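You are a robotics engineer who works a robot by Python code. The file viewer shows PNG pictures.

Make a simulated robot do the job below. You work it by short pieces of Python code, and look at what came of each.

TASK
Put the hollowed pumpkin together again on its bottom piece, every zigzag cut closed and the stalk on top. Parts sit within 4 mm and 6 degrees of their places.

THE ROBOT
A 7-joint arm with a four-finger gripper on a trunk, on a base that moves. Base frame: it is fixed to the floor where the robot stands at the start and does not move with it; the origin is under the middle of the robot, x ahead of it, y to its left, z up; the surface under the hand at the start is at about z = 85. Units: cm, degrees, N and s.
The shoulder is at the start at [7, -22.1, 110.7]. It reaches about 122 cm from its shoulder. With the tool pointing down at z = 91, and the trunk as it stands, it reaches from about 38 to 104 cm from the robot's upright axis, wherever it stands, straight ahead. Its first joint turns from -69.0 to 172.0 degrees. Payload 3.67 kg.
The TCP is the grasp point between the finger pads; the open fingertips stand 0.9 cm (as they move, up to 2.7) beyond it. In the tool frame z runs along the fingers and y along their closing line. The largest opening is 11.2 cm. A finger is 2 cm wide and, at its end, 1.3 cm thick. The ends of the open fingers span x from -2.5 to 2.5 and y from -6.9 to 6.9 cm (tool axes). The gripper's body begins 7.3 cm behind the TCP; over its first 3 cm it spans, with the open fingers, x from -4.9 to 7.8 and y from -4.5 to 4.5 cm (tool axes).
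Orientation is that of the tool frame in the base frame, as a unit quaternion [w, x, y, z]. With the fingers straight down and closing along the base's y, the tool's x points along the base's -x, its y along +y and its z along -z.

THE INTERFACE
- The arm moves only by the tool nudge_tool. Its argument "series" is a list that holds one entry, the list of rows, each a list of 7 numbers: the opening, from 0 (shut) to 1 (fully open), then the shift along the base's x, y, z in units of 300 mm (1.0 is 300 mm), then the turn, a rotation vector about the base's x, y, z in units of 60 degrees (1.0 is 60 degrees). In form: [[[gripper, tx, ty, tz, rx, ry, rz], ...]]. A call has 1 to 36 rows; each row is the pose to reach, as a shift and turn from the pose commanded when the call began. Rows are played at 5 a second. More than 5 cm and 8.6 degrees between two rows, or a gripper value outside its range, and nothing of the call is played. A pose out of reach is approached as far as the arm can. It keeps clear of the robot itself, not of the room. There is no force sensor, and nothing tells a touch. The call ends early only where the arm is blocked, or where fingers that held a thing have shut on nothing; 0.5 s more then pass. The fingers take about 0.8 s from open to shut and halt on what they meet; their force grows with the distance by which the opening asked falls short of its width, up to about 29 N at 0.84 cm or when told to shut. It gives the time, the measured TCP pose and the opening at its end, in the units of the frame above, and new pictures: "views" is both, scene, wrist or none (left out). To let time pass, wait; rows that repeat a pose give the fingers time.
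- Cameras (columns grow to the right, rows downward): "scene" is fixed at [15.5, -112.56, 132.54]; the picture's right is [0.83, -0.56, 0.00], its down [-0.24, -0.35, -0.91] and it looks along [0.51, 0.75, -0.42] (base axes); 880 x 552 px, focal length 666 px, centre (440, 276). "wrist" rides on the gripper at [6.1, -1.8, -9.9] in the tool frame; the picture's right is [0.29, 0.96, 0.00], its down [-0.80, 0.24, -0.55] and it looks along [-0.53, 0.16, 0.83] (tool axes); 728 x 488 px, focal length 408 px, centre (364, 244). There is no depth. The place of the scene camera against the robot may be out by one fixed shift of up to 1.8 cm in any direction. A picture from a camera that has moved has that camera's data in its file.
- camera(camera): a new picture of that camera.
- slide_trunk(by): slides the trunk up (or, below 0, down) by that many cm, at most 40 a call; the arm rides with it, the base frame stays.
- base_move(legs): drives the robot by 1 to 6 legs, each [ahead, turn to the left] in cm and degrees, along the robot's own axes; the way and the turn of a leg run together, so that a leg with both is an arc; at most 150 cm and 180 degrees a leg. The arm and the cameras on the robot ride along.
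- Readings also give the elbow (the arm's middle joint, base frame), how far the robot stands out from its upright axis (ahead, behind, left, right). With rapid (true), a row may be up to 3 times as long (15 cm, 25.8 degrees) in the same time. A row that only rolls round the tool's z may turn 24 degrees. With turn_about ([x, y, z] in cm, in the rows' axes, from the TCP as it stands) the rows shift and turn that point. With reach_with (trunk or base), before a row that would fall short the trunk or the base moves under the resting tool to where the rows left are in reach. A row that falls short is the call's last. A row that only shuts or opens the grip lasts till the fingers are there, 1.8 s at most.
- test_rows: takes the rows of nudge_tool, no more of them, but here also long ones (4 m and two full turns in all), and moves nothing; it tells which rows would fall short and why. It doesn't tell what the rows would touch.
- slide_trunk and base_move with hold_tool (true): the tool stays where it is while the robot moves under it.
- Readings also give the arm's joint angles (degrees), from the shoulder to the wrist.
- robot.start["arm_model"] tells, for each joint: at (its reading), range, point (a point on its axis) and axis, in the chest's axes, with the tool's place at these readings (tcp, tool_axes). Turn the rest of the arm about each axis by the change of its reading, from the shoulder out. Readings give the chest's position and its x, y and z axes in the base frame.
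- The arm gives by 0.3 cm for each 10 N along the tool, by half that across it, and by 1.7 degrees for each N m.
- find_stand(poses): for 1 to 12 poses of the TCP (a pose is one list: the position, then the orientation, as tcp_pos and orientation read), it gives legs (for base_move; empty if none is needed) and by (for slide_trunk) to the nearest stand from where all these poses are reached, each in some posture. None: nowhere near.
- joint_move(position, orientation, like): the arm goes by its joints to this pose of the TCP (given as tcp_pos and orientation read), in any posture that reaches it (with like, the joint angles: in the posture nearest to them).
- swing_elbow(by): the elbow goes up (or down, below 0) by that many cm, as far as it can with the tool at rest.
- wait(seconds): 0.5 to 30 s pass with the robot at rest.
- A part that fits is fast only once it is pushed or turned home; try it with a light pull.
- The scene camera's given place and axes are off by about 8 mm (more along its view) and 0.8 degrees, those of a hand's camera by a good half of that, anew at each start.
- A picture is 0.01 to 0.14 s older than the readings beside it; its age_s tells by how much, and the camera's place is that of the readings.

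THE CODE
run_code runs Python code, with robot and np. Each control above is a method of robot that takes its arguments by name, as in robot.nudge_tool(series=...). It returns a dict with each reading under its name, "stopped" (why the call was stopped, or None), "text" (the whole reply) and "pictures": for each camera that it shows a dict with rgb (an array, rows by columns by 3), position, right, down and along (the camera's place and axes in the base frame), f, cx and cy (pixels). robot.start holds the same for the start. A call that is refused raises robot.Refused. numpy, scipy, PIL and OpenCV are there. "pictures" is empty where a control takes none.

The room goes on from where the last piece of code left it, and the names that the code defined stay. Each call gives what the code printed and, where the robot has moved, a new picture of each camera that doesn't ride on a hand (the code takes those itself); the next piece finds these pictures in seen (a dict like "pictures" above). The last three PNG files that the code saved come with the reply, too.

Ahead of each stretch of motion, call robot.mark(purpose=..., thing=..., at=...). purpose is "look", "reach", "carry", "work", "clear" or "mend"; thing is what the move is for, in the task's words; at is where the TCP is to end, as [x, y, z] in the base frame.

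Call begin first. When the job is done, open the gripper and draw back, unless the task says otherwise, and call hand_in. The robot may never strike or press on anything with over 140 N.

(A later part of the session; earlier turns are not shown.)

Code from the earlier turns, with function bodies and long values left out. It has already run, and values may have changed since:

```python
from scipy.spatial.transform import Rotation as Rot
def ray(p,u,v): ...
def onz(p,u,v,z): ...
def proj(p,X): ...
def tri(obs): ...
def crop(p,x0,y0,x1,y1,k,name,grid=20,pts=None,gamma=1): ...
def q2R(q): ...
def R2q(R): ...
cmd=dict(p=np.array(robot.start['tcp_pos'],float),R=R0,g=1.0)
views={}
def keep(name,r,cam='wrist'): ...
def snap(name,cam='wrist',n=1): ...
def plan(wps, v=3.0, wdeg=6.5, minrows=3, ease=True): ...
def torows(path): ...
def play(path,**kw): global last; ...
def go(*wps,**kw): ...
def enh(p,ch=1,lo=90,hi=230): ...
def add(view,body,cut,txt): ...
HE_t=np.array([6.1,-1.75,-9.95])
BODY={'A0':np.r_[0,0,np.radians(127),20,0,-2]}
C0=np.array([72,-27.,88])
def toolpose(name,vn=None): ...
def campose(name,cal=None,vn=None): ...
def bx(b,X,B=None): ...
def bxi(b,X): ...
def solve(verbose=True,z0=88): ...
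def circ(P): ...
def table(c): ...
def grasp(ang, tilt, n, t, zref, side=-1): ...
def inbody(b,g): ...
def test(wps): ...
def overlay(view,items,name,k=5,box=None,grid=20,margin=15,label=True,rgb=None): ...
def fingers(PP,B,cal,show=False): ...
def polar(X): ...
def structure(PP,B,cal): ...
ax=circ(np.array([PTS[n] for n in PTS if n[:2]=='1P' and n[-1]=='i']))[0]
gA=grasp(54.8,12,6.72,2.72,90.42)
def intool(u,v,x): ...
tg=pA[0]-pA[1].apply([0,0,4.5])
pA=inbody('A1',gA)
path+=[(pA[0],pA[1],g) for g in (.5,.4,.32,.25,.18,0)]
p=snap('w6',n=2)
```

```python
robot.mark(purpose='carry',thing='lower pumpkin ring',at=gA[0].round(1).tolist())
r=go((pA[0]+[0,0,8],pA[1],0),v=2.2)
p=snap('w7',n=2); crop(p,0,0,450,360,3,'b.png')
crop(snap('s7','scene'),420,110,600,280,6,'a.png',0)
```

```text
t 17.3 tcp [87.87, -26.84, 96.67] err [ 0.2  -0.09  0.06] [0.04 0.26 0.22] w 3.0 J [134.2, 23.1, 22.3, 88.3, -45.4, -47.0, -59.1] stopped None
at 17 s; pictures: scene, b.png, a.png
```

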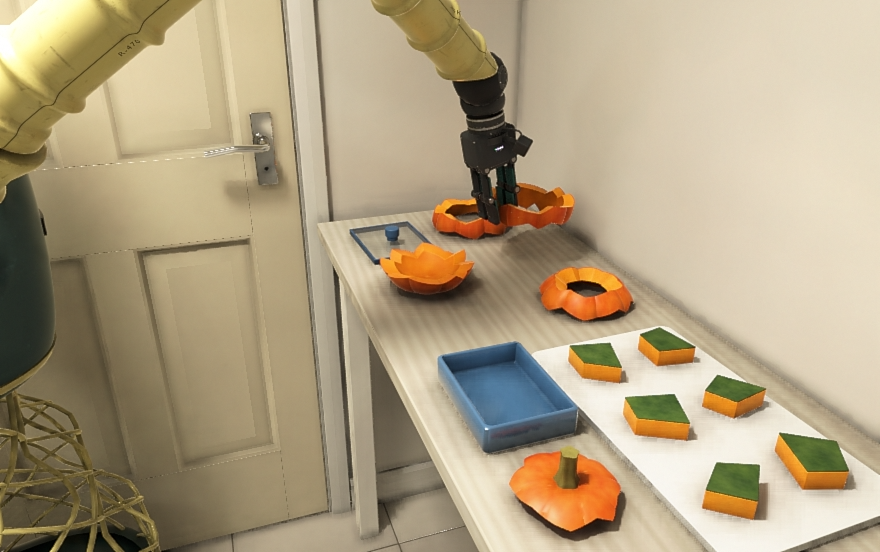

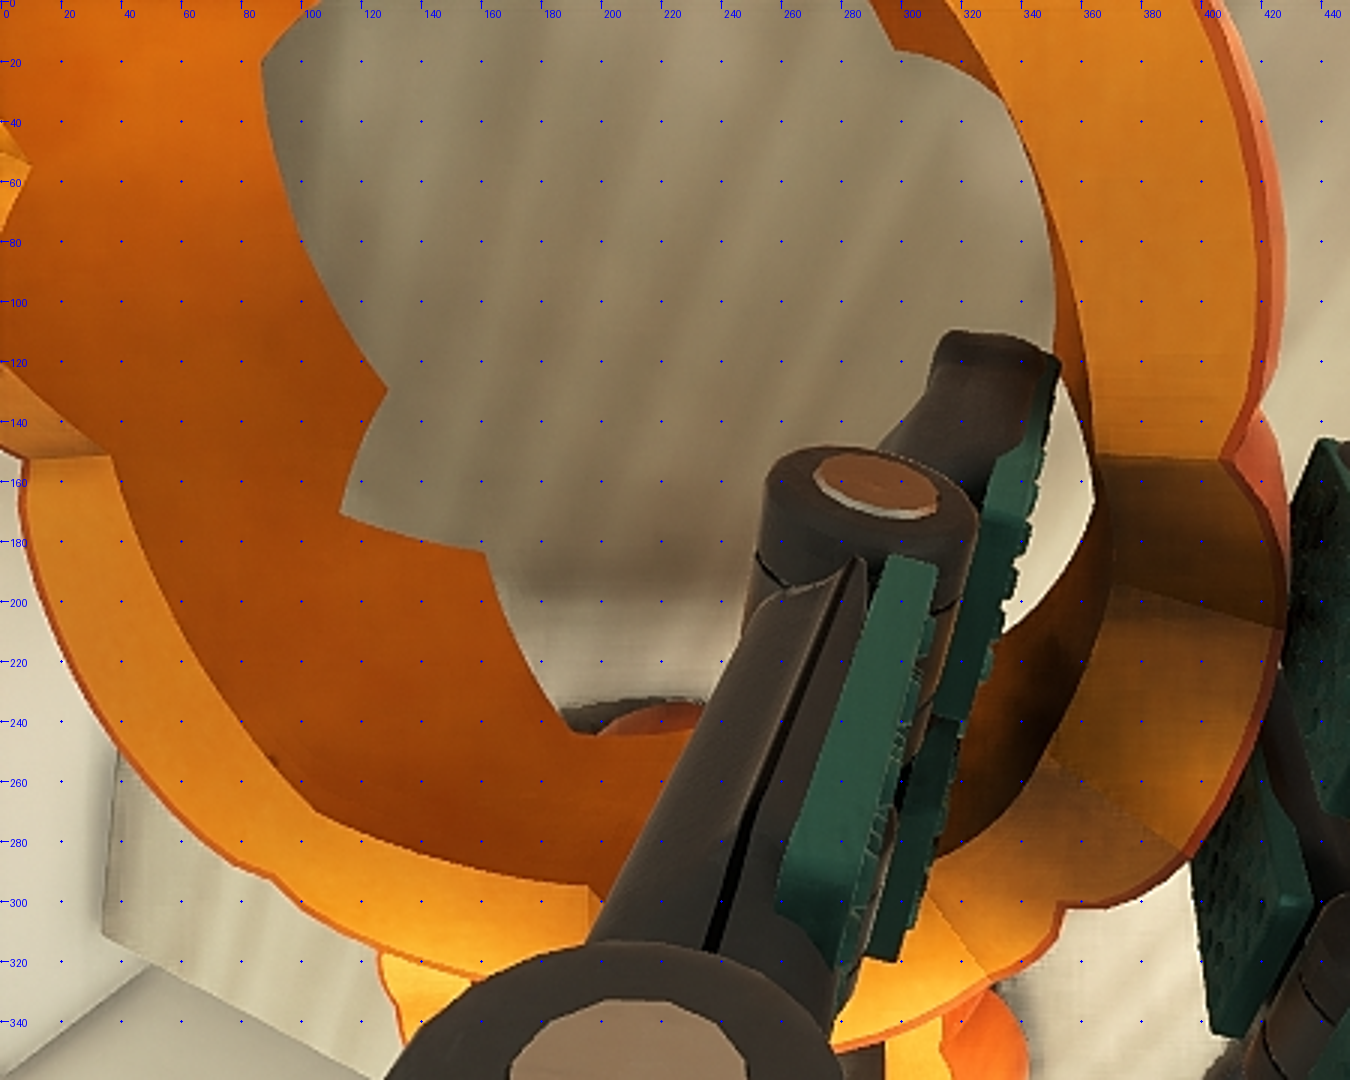

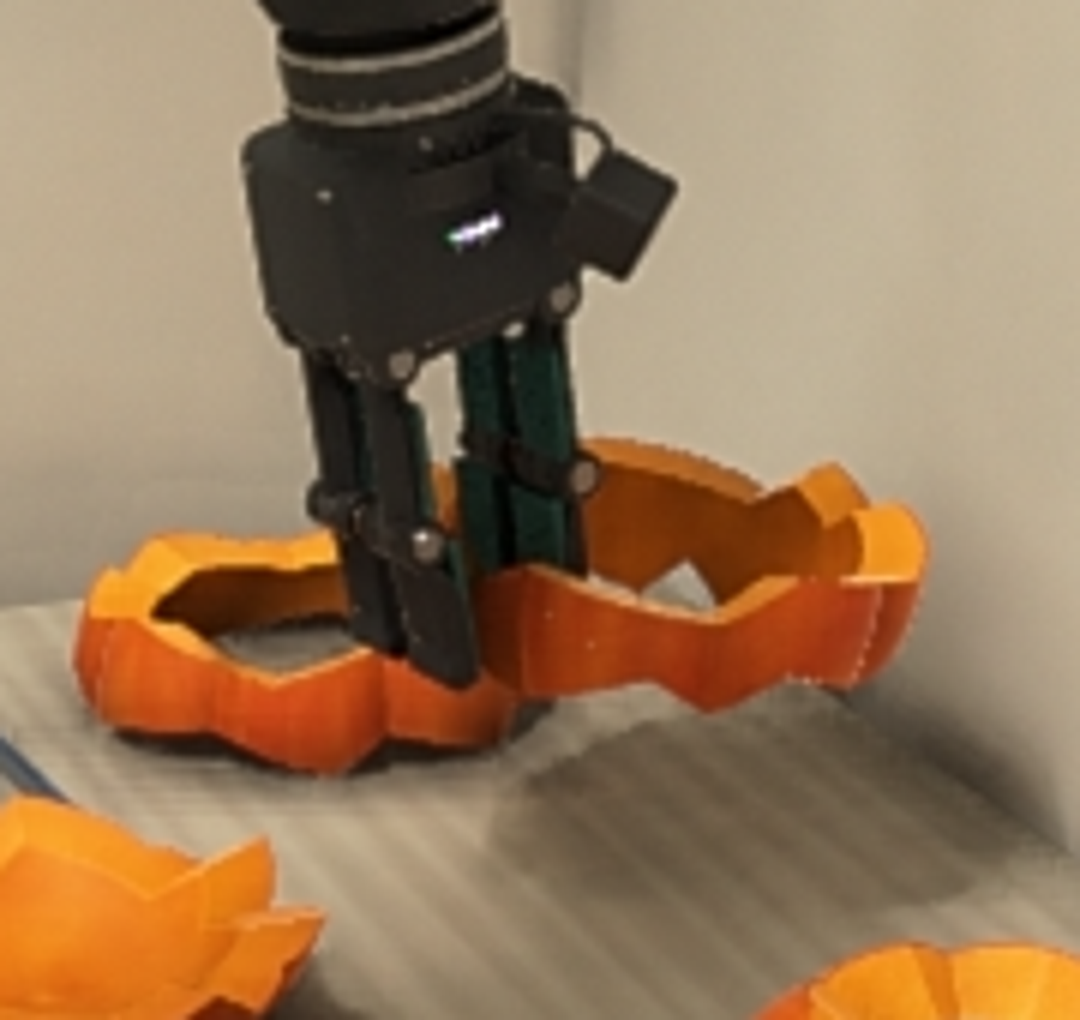

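```python
BODY['A2']=BODY['A1']+[0,0,0,0,0,8]
add('w7','A2','1','P0i 86.5 20;V0i 128.7 129;P1i 112.5 171;V1i 161 183.5;P2i 191.5 244;V5i 297.5 16;P4i 364.7 166')
add('w7','A2','2','V3i 10.3 54.7;V4o 9.5 152.3;V4i 36 151;P5i 105.3 270.3;P5o 91 291.5;V5i 195.3 294.3;V6o 329.5 325;P0i 347.7 250;P0o 394.3 284;V0i 370.7 194.5;V0o 424.5 209;P1i 365 150.7;P1o 406 152.5')
solve()
def seat(body,view):
    tp,tR=toolpose(view); return bxi(body,tp),Rot.from_rotvec(BODY[body][:3]).inv()*tR
sA=seat('A2','w7'); print(sA[0],gA[0],(sA[1]*gA[1].inv()).as_rotvec(degrees=True))
def carry(goal,hover,zc,bump=0,v=3.0,wdeg=7,sign=None):
    # the part's centre runs on a smooth line, the hand turns about it
    loc=goal[1].inv().apply(np.r_[ax,zc]-goal[0])
    c0=cmd['p']+cmd['R'].apply(loc);c1=np.r_[ax,zc+hover]
    D=goal[1]*cmd['R'].inv();q=D.as_quat();yaw=(2*np.arctan2(q[2],q[3])+np.pi)%(2*np.pi)-np.pi
    if sign and yaw*sign<0: yaw+=sign*2*np.pi
    sw=(Rot.from_rotvec([0,0,-yaw])*D).as_rotvec()
    n=int(max(np.linalg.norm(c1-c0)/v,abs(np.degrees(yaw))/wdeg))+3
    sp=np.ones(n);sp[0]=sp[-1]=.33;sp[1]=sp[-2]=.7;out=[]
    for f in np.cumsum(sp)/sp.sum():
        R=Rot.from_rotvec([0,0,yaw*f])*Rot.from_rotvec(sw*f)*cmd['R']
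        out.append((c0+(c1-c0)*f+[0,0,bump*np.sin(np.pi*f)]-R.apply(loc),R,cmd['g']))
    return out
path=carry(sA,3,90,bump=1)
print(len(path),robot.test_rows(series=[torows(path)])['text'].split('\n')[0])
assert np.linalg.norm(sA[0]-gA[0])<1.5
robot.mark(purpose='carry',thing='lower pumpkin ring',at=sA[0].round(1).tolist())
r=play(path)
p=snap('w8',n=2)
def held(new,view,goal):
    tp,tR=toolpose(view);R=tR*goal[1].inv();BODY[new]=np.r_[R.as_rotvec(),tp-R.apply(goal[0]-C0)-C0]
held('A3','w8',sA);print(BODY['A3'].round(3))
overlay('w8',[('A3','1P'),('A3','1V'),('A3','2')],'a.png',k=3,box=(0,0,450,360))
overlay('w8',[('bot','1')],'b.png',k=3,box=(0,0,450,360))
snap('s8','scene',n=3);overlay('s8',[('A3','2'),('bot','1P')],'c.png',k=9,box=(360,190,500,305),grid=10)
```

```text
rms 0.27 big []
he [ 0.53  0.15 -0.16] [ 0.17 -0.41 -0.44] +- [0.11 0.11 0.15] [0.08 0.06 0.14]
sc [ 0.22 -0.15 -0.22] [ 0.62 -0.94  0.72] +- [0.22 0.15 0.2 ] [0.36 0.48 0.42]
A0 [1.276e+02 1.000e-01 2.000e-01] [22.2  -0.64 -3.03] +- [0.2 0.2 0.1] [0.12 0.11 0.06]
A1 [1.219e+02 2.000e-01 1.000e-01] [22.7  -0.82 -3.11] +- [0.3 0.4 0.2] [0.1 0.1 0.1]
A2 [122.4   1.8  -0.2] [22.6  -0.82  4.6 ] +- [0.3 0.3 0.1] [0.11 0.1  0.11]
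{'w0': [0.0, 0.01, 0.02], 'w1': [0.02, 0.06, 0.0], 'w2': [-0.03, 0.01, -0.04], 'w3': [-0.0, -0.08, 0.02], 'w5': [0.0, -0.0, 0.0], 'w7': [0.0, 0.0, -0.0]}
[ 76.5046992  -21.79893171  91.92362668] [ 76.63217557 -21.60151132  91.68339491] [-1.3388183   0.36983556 -0.25513041]
20 every row is in reach
t 21.8 tcp [76.6, -21.72, 95.01] err [0.1  0.08 0.09] [-0.27  0.05  0.11] w 3.0 J [140.2, -6.4, -0.9, 95.3, -6.8, -53.0, 42.8] stopped None
[-5.000e-03  3.000e-03  1.000e-03  7.700e-02  4.200e-02  3.224e+00]
w8 1P1o 67.5 188.9;1P1i 112.7 170.7;1P2o 175.1 286.5;1P2i 191.1 244.1;1P3o 299.8 309.2;1P3i 282.5 258.1;1P4o 425.7 187.9;1P4i 364.5 166.8;1P5i 334.7 33.8;1P0i 86.6 19.9;1V0o 86.7 131.8;1V0i 128.7 129.4;1V1o 127.1 211.5;1V1i 160.9 183.2;1V2o 265.9 275.4;1V2i 258.4 233.3;1V3o 340.5 271.6;1V3i 306.1 221.7;1V4o 406.7 117.8;1V4i 350.2 119.8;1V5i 297.4 15.8;2V0o 424.6 209.1;2V0i 370.9 193.9;2P1o 405.9 152.6;2P1i 365.3 150.7;2V3i 10.1 54.5;2V4o 9.4 152.5;2V4i 36.2 150.8;2P5o 91.0 291.4;2P5i 105.6 270.6;2V5o 196.2 328.9;2V5i 195.7 294.6;2P6o 223.8 344.6;2P6i 219.7 317.0;2V6o 329.3 325.1;2V6i 303.6 289.3;2P0o 393.9 283.7;2P0i 347.6 250.2
w8 1V0o 138.0 113.8;1V0i 175.2 111.4;1P1o 121.2 163.2;1P1i 161.1 147.1;1V1o 169.4 185.0;1V1i 200.8 159.2;1P2o 211.4 250.5;1P2i 226.7 212.4;1V2o 290.7 241.3;1V2i 285.2 203.3;1P3o 321.4 268.7;1P3i 307.1 223.5;1V3o 356.9 236.3;1V3i 327.6 192.0;1P4o 432.3 157.5;1P4i 380.5 140.8;1V4o 416.5 99.2;1V4i 368.3 101.6;1P5i 358.1 27.8;1V5i 325.9 13.1;1C 278.9 100.8;1G3 378.6 213.5;1P0i 147.9 16.4
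s8 2V0o 421.8 216.1;2V0i 422.9 220.3;2P1o 411.2 212.6;2P1i 413.5 215.9;2V1o 385.9 226.4;2V1i 392.1 228.1;2P2o 378.8 222.6;2P2i 388.6 225.7;2V2o 385.2 242.9;2V2i 394.2 241.6;2P3o 406.8 241.2;2P3i 409.9 240.4;2V3o 418.3 250.2;2V3i 420.1 247.4;2P4o 432.0 242.6;2P4i 430.8 241.4;2V4o 443.9 248.4;2V4i 441.0 246.5;2P5o 469.5 232.2;2P5i 462.5 232.9;2V5o 475.1 230.1;2V5i 464.7 231.7;2P6o 468.4 220.4;2P6i 462.0 222.8;2V6o 455.9 219.3;2V6i 450.0 223.1;2P0o 433.8 209.6;2P0i 432.5 215.3;1P0o 407.7 277.6;1P1o 455.9 275.4;1P1i 447.1 273.7;1P2o 473.9 262.2;1P2i 460.3 264.7;1P3o 463.7 248.9;1P3i 453.2 255.1;1P4o 422.1 242.5;1P4i 423.3 250.0;1P5o 391.3 248.5;1P5i 401.2 254.4;1P6o 380.3 257.2;1P6i 393.4 260.5;1P0i 412.2 275.5
at 22 s; pictures: scene, a.png, b.png, c.png
```

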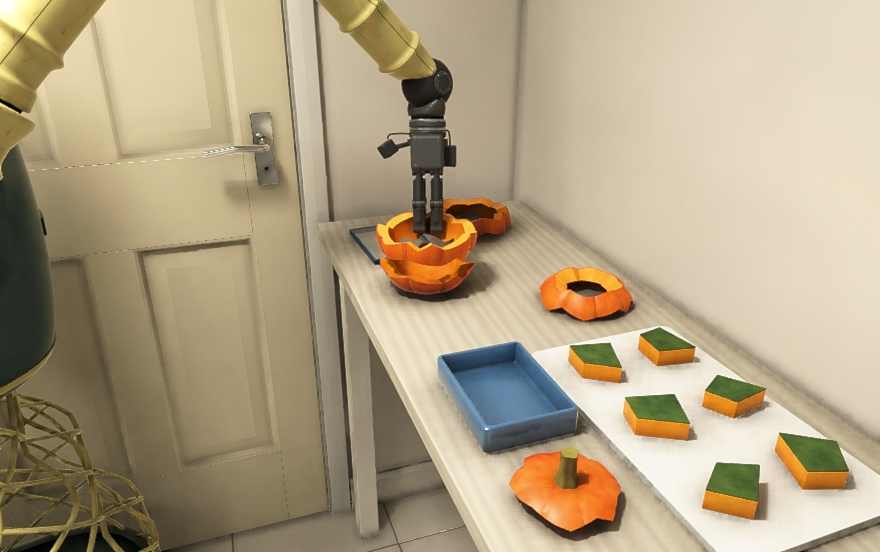

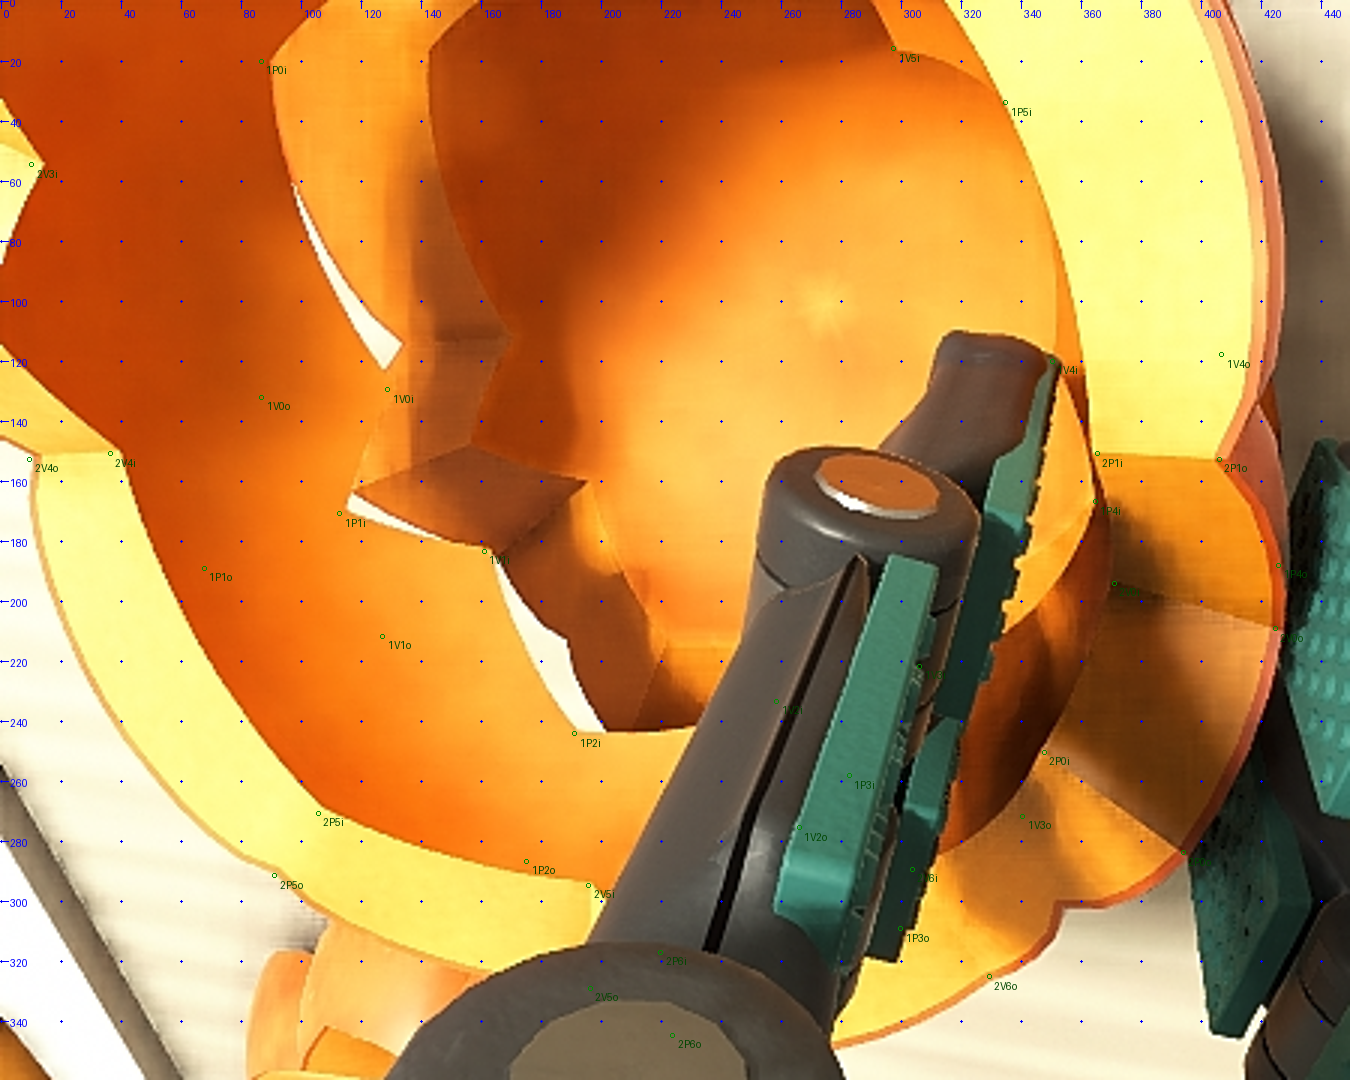

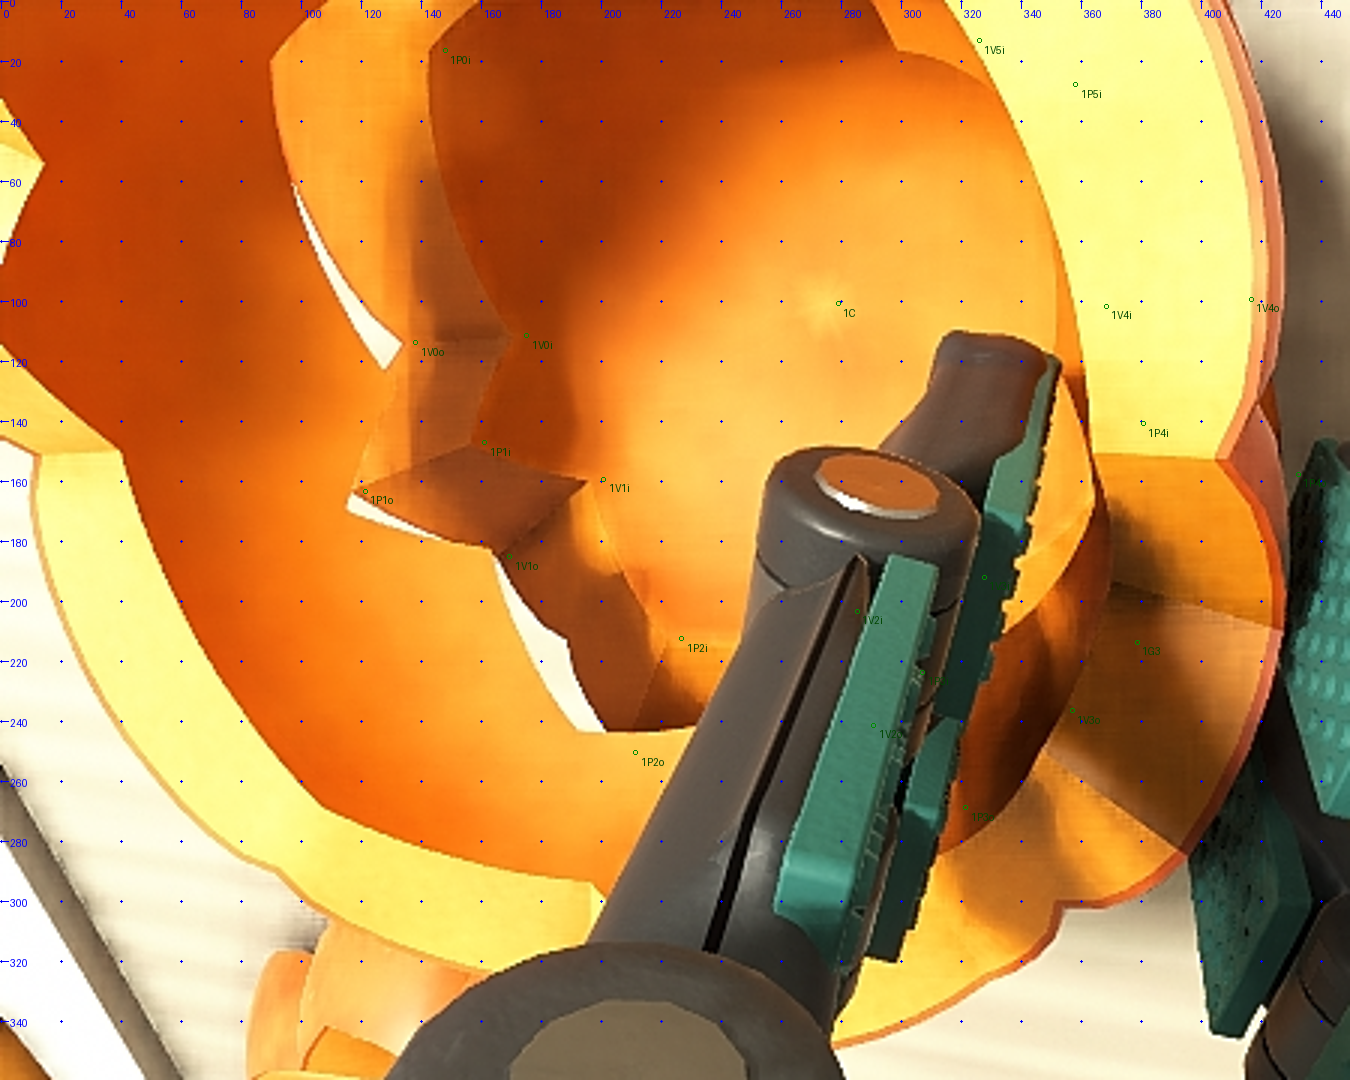

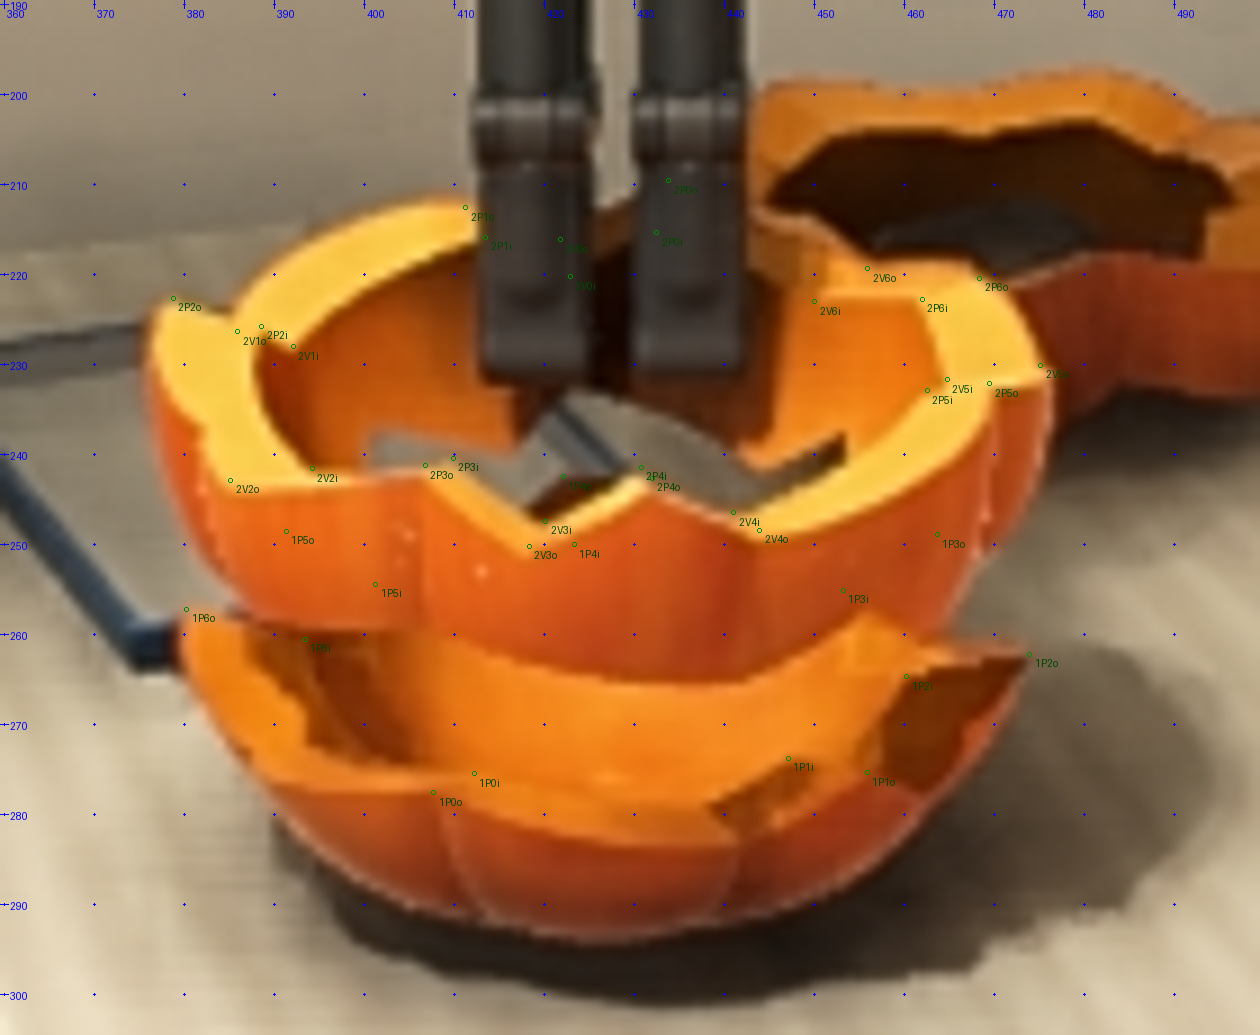

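```python
add('w8','bot','1','P0i 142.3 17;V0i 170 112;V0o 133.5 114;P1i 156 147.7;P1o 116.5 163;V1i 195.7 159.7;P2i 222 213;C 274 101')
add('w8','A3','1','P0i 89.3 19.7;P1i 114.7 169.5;V1i 163 182.3;P2i 192 243;V5i 298 16;P4i 364 166')
add('w8','A3','2','V3i 14.7 54.3;V4o 13.7 151;V4i 40 149.7;P5i 107.3 268.3;P5o 93 289;V5i 196.3 293.3;P0i 347.3 249.5;P0o 393.7 283.5;V0i 370 193.7;V0o 423.5 209;P1i 364 150.5;P1o 405 152.3')
add('s8','A3','2','P3o 406.5 241.7;V3o 418.5 251;P4o 431.5 243.3;V4o 443.5 249.5;P5o 469.5 232.5;V2o 385 243.7')
solve()
def corrected(body,view):
    g=seat(body,view);tp,tR=toolpose(view)
    return cmd['p']+g[0]-tp,(g[1]*tR.inv())*cmd['R']
tg=corrected('A3','w8');print(tg[0],cmd['p'],(tg[1]*cmd['R'].inv()).as_rotvec(degrees=True))
assert np.linalg.norm((tg[0]-cmd['p'])[:2])<.7
robot.mark(purpose='carry',thing='lower pumpkin ring',at=tg[0].round(1).tolist())
r=play([(tg[0]+[0,0,h],tg[1],0) for h in (2.4,1.6,.9,.4,.05)])
p=snap('w9',n=2);overlay('w9',[('bot','1'),('bot','2')],'b.png',k=3,box=(0,0,450,360))
snap('s9','scene',n=3);crop(views['s9'],360,200,500,305,9,'c.png',0)
```

```text
rms 0.27 big []
he [ 0.56  0.14 -0.13] [ 0.23 -0.4  -0.56] +- [0.1  0.1  0.15] [0.07 0.07 0.12]
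sc [ 0.25 -0.21 -0.31] [ 0.49 -0.75  0.69] +- [0.2  0.13 0.19] [0.34 0.43 0.38]
A0 [1.275e+02 1.000e-01 1.000e-01] [22.04 -0.68 -3.03] +- [0.2 0.2 0.1] [0.11 0.1  0.05]
A1 [1.219e+02 2.000e-01 1.000e-01] [22.59 -0.87 -3.13] +- [0.3 0.3 0.1] [0.09 0.09 0.09]
A2 [122.4   1.8  -0.2] [22.48 -0.87  4.57] +- [0.3 0.3 0.1] [0.1  0.09 0.1 ]
A3 [0.1 0.  0.3] [0.13 0.27 3.06] +- [0.2 0.2 0.1] [0.02 0.03 0.05]
{'w0': [0.02, -0.02, 0.02], 'w1': [0.03, 0.03, 0.0], 'w2': [-0.04, -0.03, -0.03], 'w3': [-0.05, -0.06, 0.04], 'w5': [-0.0, -0.0, -0.0], 'w7': [-0.0, -0.0, 0.0], 'w8': [0.03, 0.1, -0.03]}
[ 76.37559846 -22.05342659  91.83757178] [ 76.5046992  -21.79893171  94.92362668] [-0.27334351 -0.00421359 -0.06875914]
t 23.3 tcp [76.44, -21.79, 92.43] err [0.06 0.26 0.54] [-0.07  0.19  0.06] w 3.0 J [138.2, -6.8, -1.3, 95.6, -6.8, -50.8, 43.3] stopped None
w9 1V0o 97.9 128.8;1V0i 138.0 126.7;1P1o 79.1 183.6;1P1i 122.4 166.5;1V1o 135.7 206.3;1V1i 168.6 179.0;1P2o 181.7 279.1;1P2i 197.3 238.1;1V2o 269.7 268.9;1V2i 262.6 227.8;1P3o 302.3 301.3;1P3i 285.8 251.7;1V3o 341.9 265.2;1V3i 308.7 216.5;1P4o 423.9 183.1;1P4i 365.1 162.7;1V4o 406.1 115.6;1V4i 351.7 117.6;1P5i 336.7 34.6;1V5i 301.2 17.4;1C 254.1 114.4;1G3 365.1 241.7;1P0i 99.3 21.1;2V0o 422.2 202.9;2V0i 370.8 188.3;2P1o 403.9 147.9;2P1i 365.1 146.3;2P3i 2.3 6.6;2V3i 27.3 54.3;2P4i 8.9 108.0;2V4o 24.8 148.2;2V4i 50.5 146.7;2P5o 101.5 282.5;2P5i 115.6 262.2;2V5o 202.1 319.8;2V5i 201.8 286.4;2P6o 228.9 334.4;2P6i 225.1 307.5;2V6o 330.7 315.9;2V6i 306.0 281.1;2P0o 392.8 274.5;2P0i 348.4 242.2
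at 23 s; pictures: scene, b.png, c.png
```

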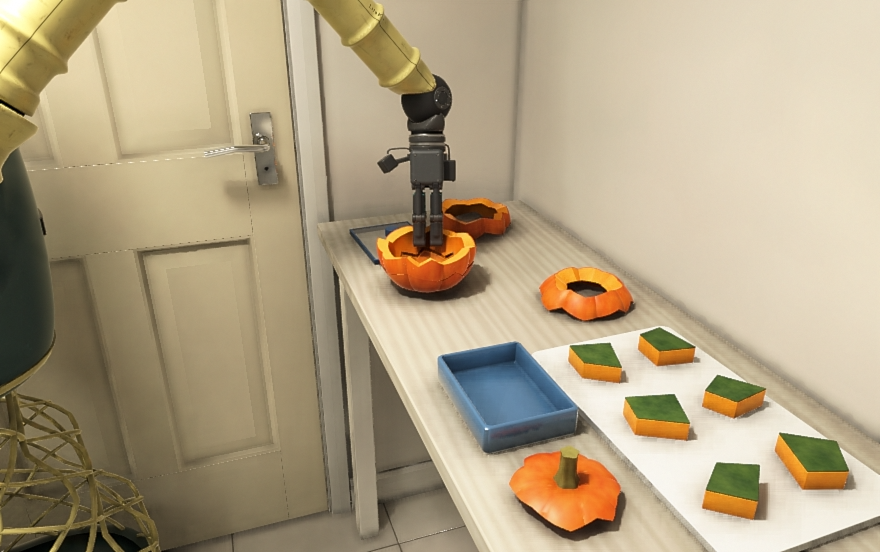

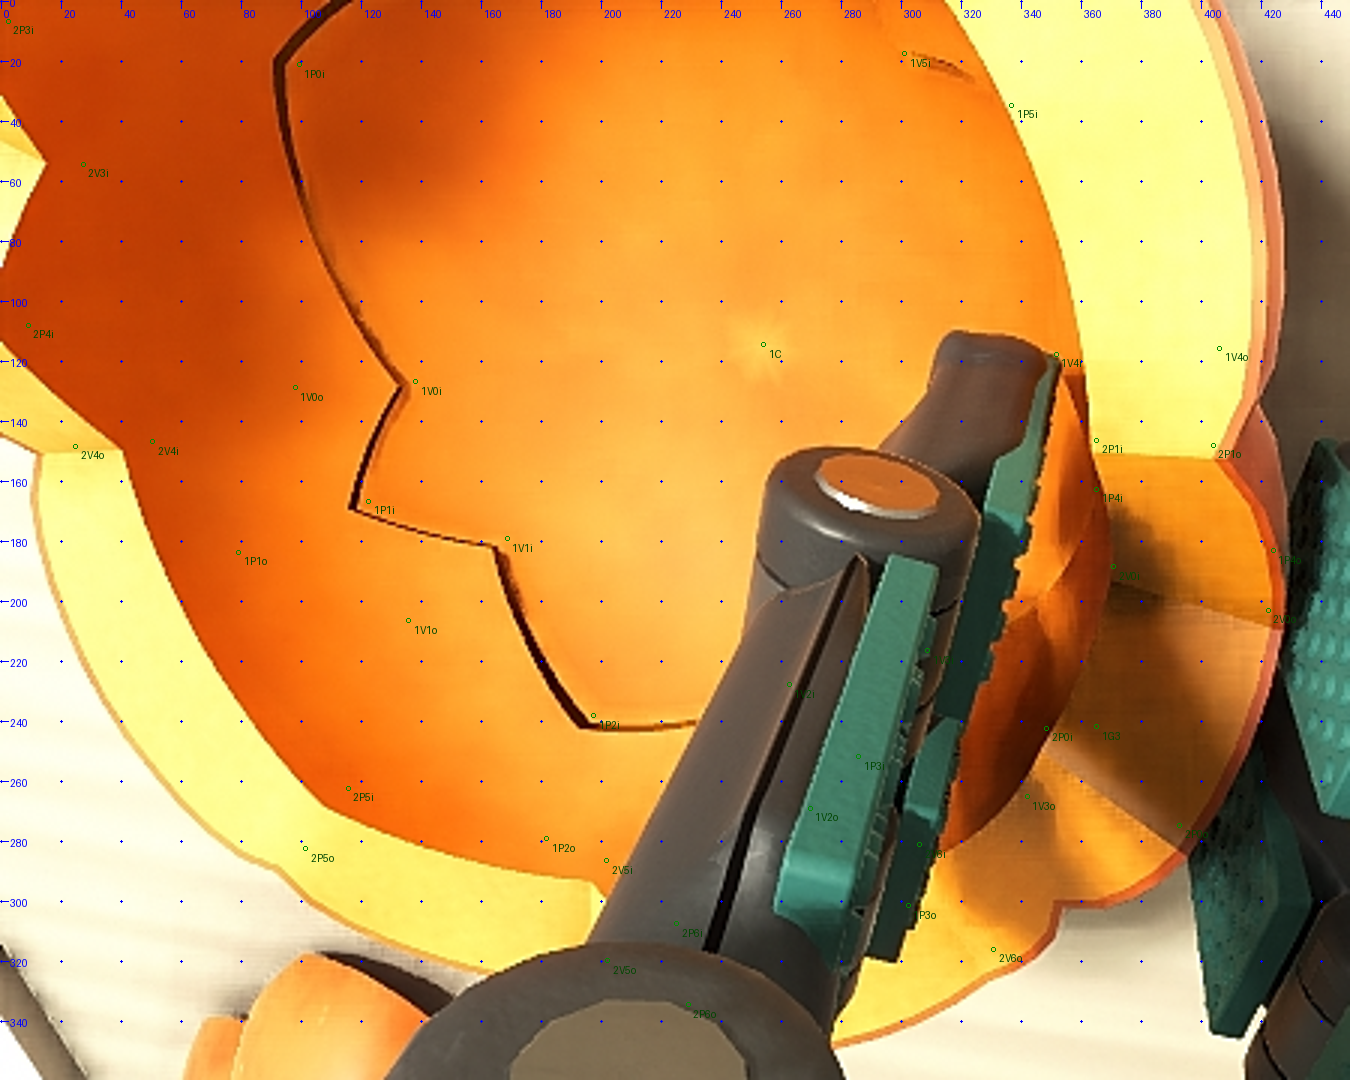

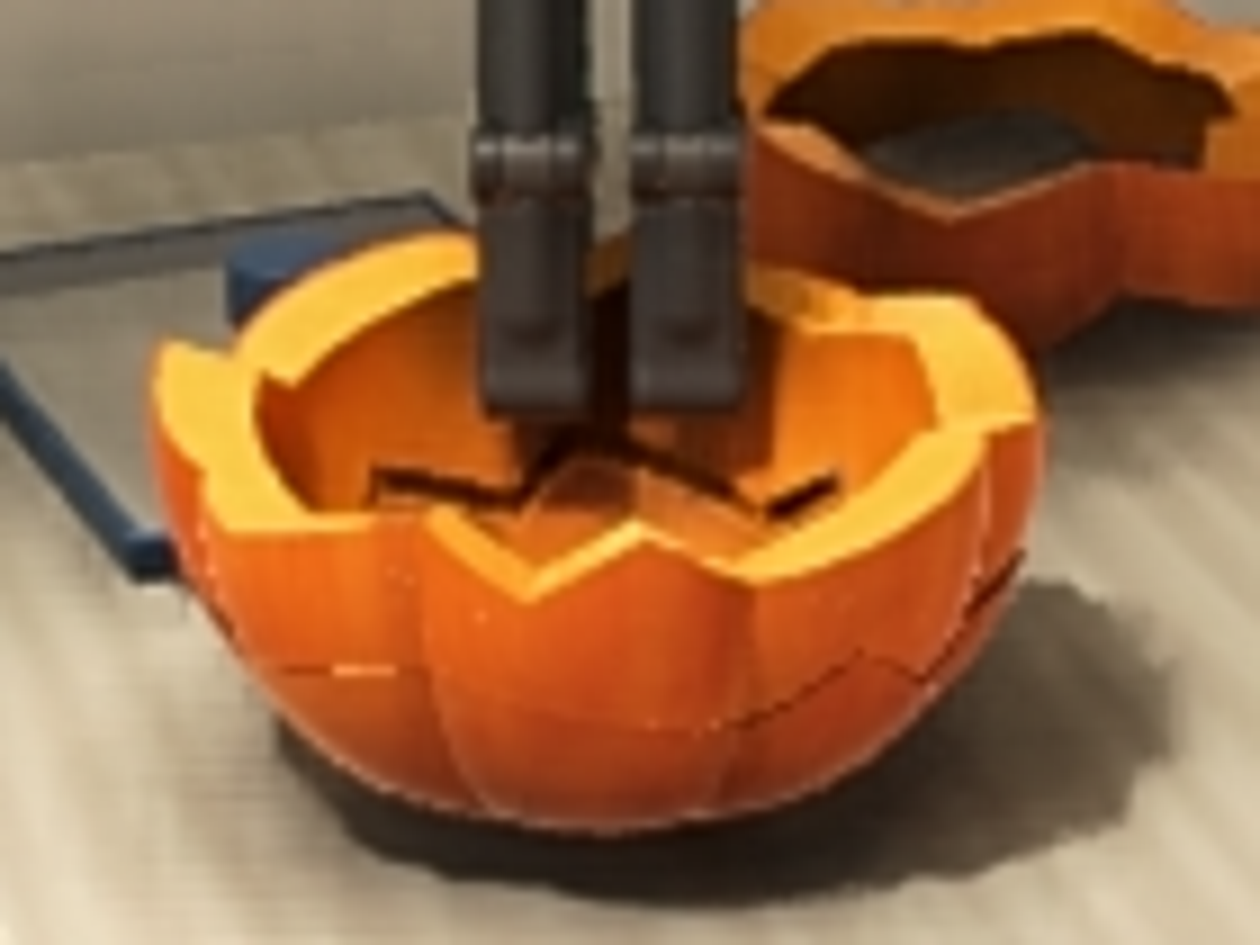

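```python
p1=cmd['p']+[0,-.08,-.35];R1=cmd['R']
robot.mark(purpose='carry',thing='lower pumpkin ring',at=p1.round(1).tolist())
r=play([(p1,R1,0),(p1,R1,0)])
p=snap('w10');crop(p,0,0,450,360,2,'a.png',0)
p2=p1-R1.apply([0,0,7])
robot.mark(purpose='clear',thing='lower pumpkin ring',at=p2.round(1).tolist())
r=play([(p1,R1,.3),(p1,R1,.38),(p1,R1,.46)]+[(p1-R1.apply([0,0,h]),R1,g) for h,g in ((.8,.52),(2.5,.56),(5,.6),(7,.7))])
p=snap('w11',n=2);overlay('w11',[('bot','1'),('bot','2')],'b.png',k=2,box=(0,0,728,488))
snap('s11','scene',n=3);overlay('s11',[('bot','2')],'c.png',k=8,box=(360,185,530,305),grid=10)
```

```text
t 23.7 tcp [76.44, -21.77, 92.41] err [0.06 0.36 0.87] [-0.37  0.04  0.06] w 3.0 J [138.1, -6.9, -1.4, 95.5, -6.8, -50.9, 43.4] stopped None
t 26.3 tcp [77.26, -20.76, 98.13] err [-0.01 -0.   -0.21] [-0.01 -0.32 -0.04] w 7.84 J [142.0, -7.1, -0.7, 93.8, -5.9, -55.8, 42.7] stopped None
w11 1V0o 156.3 95.5;1V0i 189.1 93.0;1P1o 141.8 139.1;1P1i 176.9 124.6;1V1o 183.4 159.9;1V1i 211.5 136.0;1P2o 221.3 217.6;1P2i 234.7 183.0;1V2o 291.6 209.2;1V2i 286.5 174.6;1P3o 318.9 231.6;1P3i 305.9 191.3;1V3o 349.9 203.0;1V3i 323.8 163.3;1P4o 412.7 128.2;1P4i 368.5 114.9;1V4o 399.1 78.3;1V4i 357.9 81.4;1P5i 347.6 16.4;1V5i 320.4 4.4;1C 280.3 82.9;1G3 368.4 181.1;1P0i 167.0 8.5;2V0o 410.7 138.3;2V0i 373.3 129.1;2P1o 396.7 93.3;2P1i 369.5 93.8;2V3o 79.3 15.6;2V3i 117.0 32.9;2P4o 62.9 67.0;2P4i 103.5 73.1;2V4o 107.1 107.2;2V4i 127.7 105.5;2P5o 164.1 213.0;2P5i 175.9 196.2;2V5o 240.2 245.8;2V5i 241.0 217.3;2P6o 263.8 251.6;2P6i 261.3 229.6;2V6o 342.6 235.4;2V6i 323.7 207.7;2P0o 389.8 190.9;2P0i 357.1 169.2
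s11 2V0o 421.8 233.2;2V0i 422.9 237.6;2P1o 411.3 229.9;2P1i 413.6 233.4;2V1o 386.3 244.2;2V1i 392.4 245.9;2P2o 379.2 240.9;2P2i 389.0 244.0;2V2o 385.6 262.0;2V2i 394.5 260.4;2P3o 407.0 260.6;2P3i 410.0 259.7;2V3o 418.4 269.8;2V3i 420.2 266.7;2P4o 431.9 262.3;2P4i 430.7 260.9;2V4o 443.7 268.0;2V4i 440.9 265.7;2P5o 469.0 251.0;2P5i 462.1 251.7;2V5o 474.6 248.2;2V5i 464.3 249.8;2P6o 467.9 238.4;2P6i 461.6 240.8;2V6o 455.6 236.7;2V6i 449.8 240.6;2P0o 433.7 226.8;2P0i 432.4 232.8
at 26 s; pictures: scene, a.png, b.png, c.png
```

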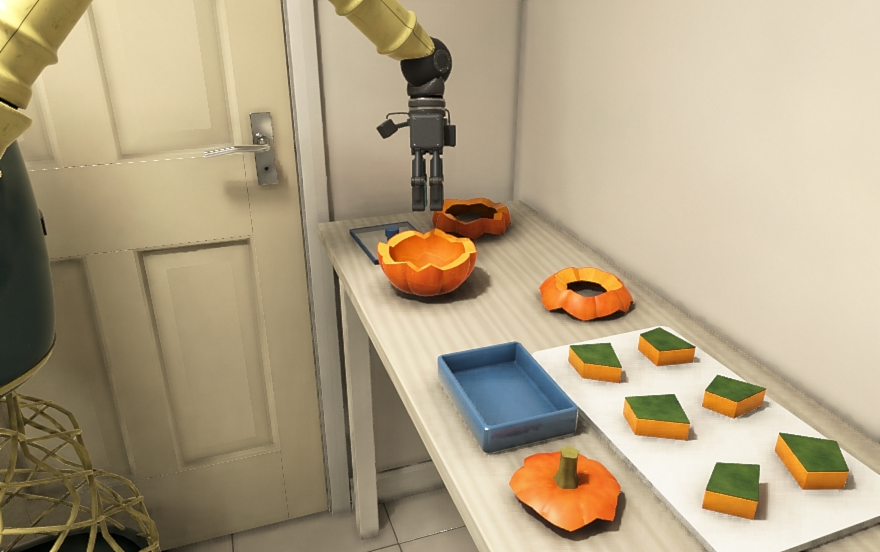

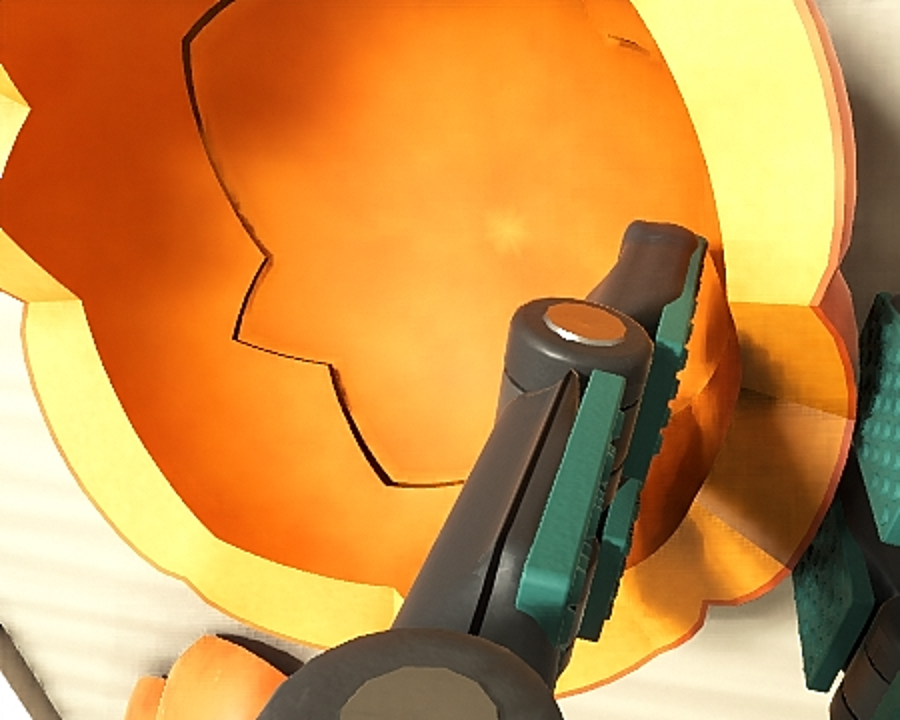

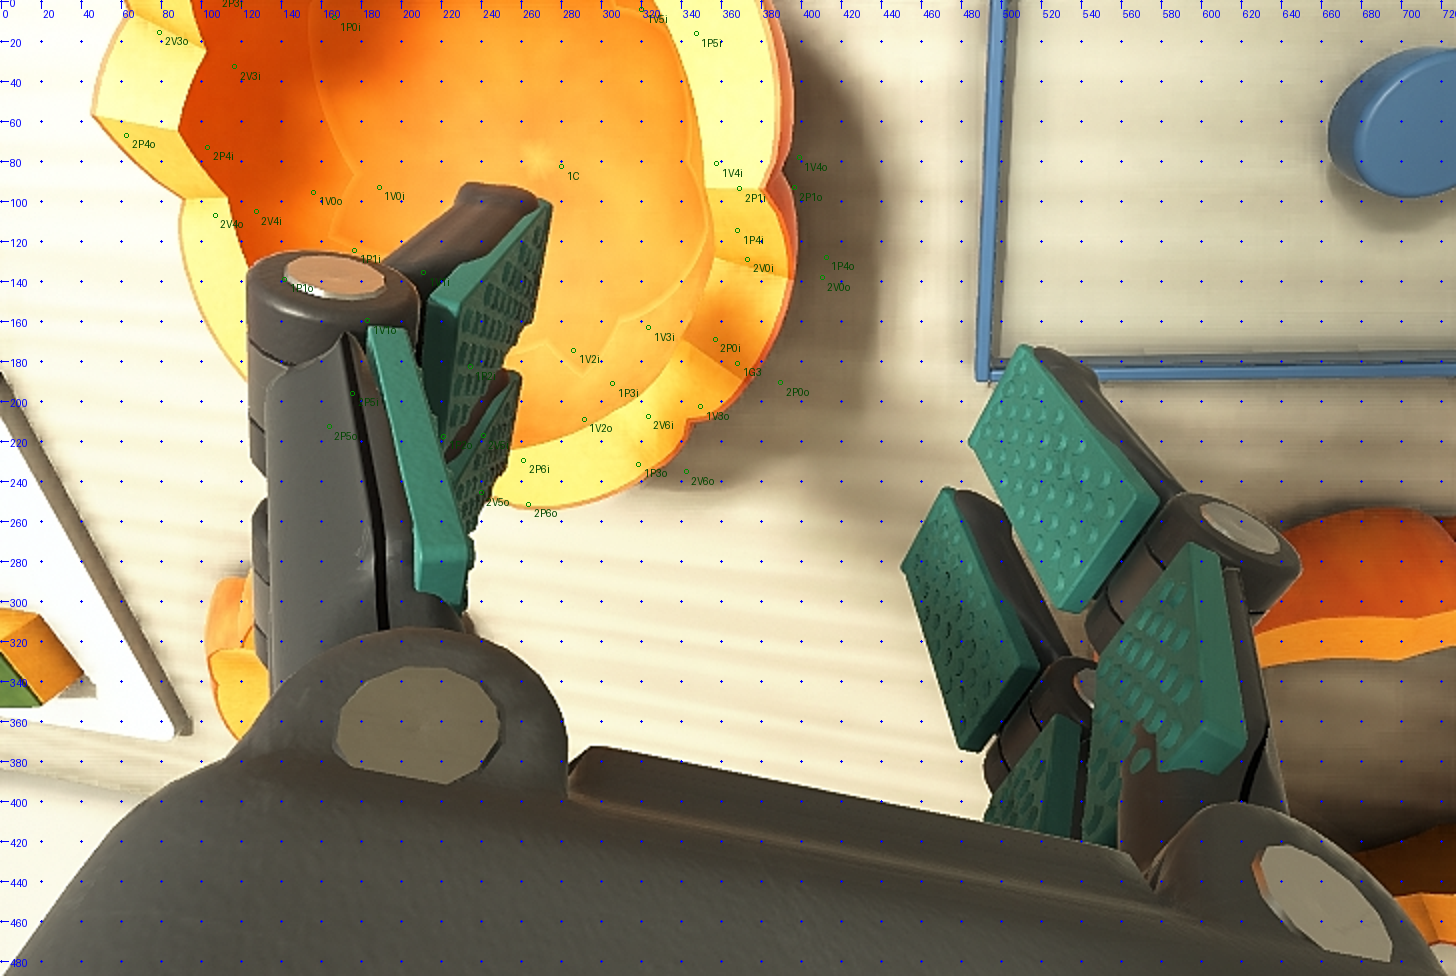

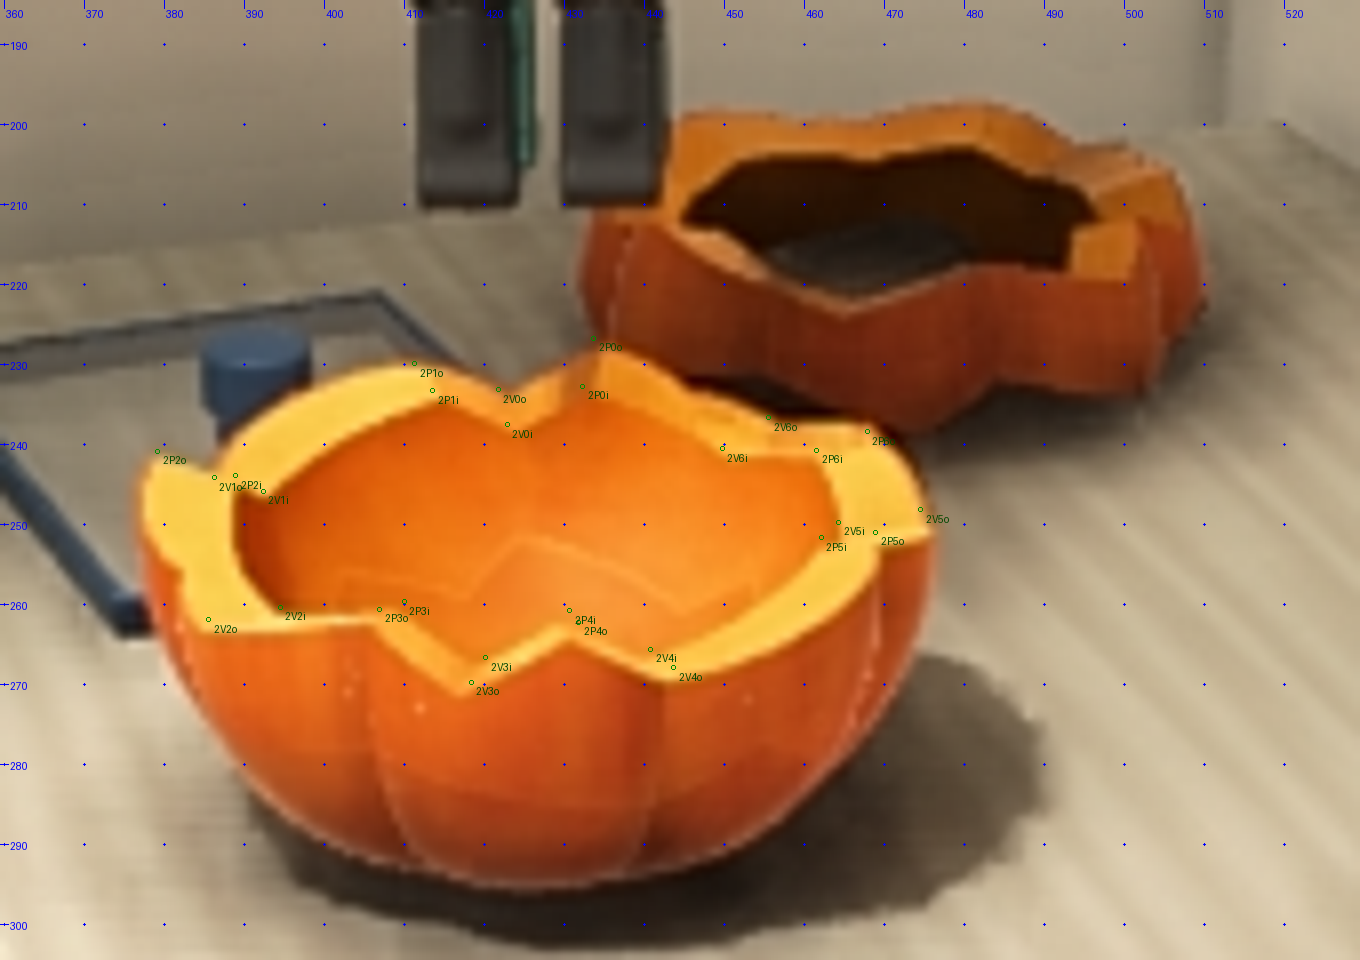

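```python
for k,v in views.items():
    if v['cam']=='wrist': print(k,v['tcp'],(v['position']-v['R'].apply(HE_t)-v['tcp']).round(2))
crop(views['w11'],30,0,410,265,4,'a.png')
crop(views['w1'],375,288,520,408,10,'b.png',10)
crop(views['w2'],440,175,640,340,7,'c.png',10)
```

```text
w0 [ 58.99 -23.72 111.44] [0.13 0.   0.21]
w1 [ 67.01 -28.03 112.35] [-0.03  0.04 -0.03]
w2 [ 85.03 -28.95 107.99] [-0.01  0.08  0.11]
w3 [ 84.66 -26.95 101.1 ] [ 0.24 -0.02  0.09]
w4 [ 87.1  -27.21  88.83] [-0.01  0.08  0.11]
w4b [ 87.1  -27.21  88.83] [-0.01  0.08  0.11]
w5 [ 86.21 -27.39  93.34] [0.15 0.06 0.12]
w6 [ 87.75 -26.7   88.77] [0.1  0.12 0.17]
w7 [ 87.87 -26.84  96.67] [0.1  0.09 0.12]
w8 [ 76.6  -21.72  95.01] [-0.01 -0.02  0.21]
w9 [ 76.44 -21.79  92.43] [0.06 0.05 0.18]
w10 [ 76.44 -21.77  92.41] [0.06 0.02 0.25]
w11 [ 77.26 -20.76  98.13] [-0.11 -0.05  0.29]
at 26 s; pictures: a.png, b.png, c.png
```

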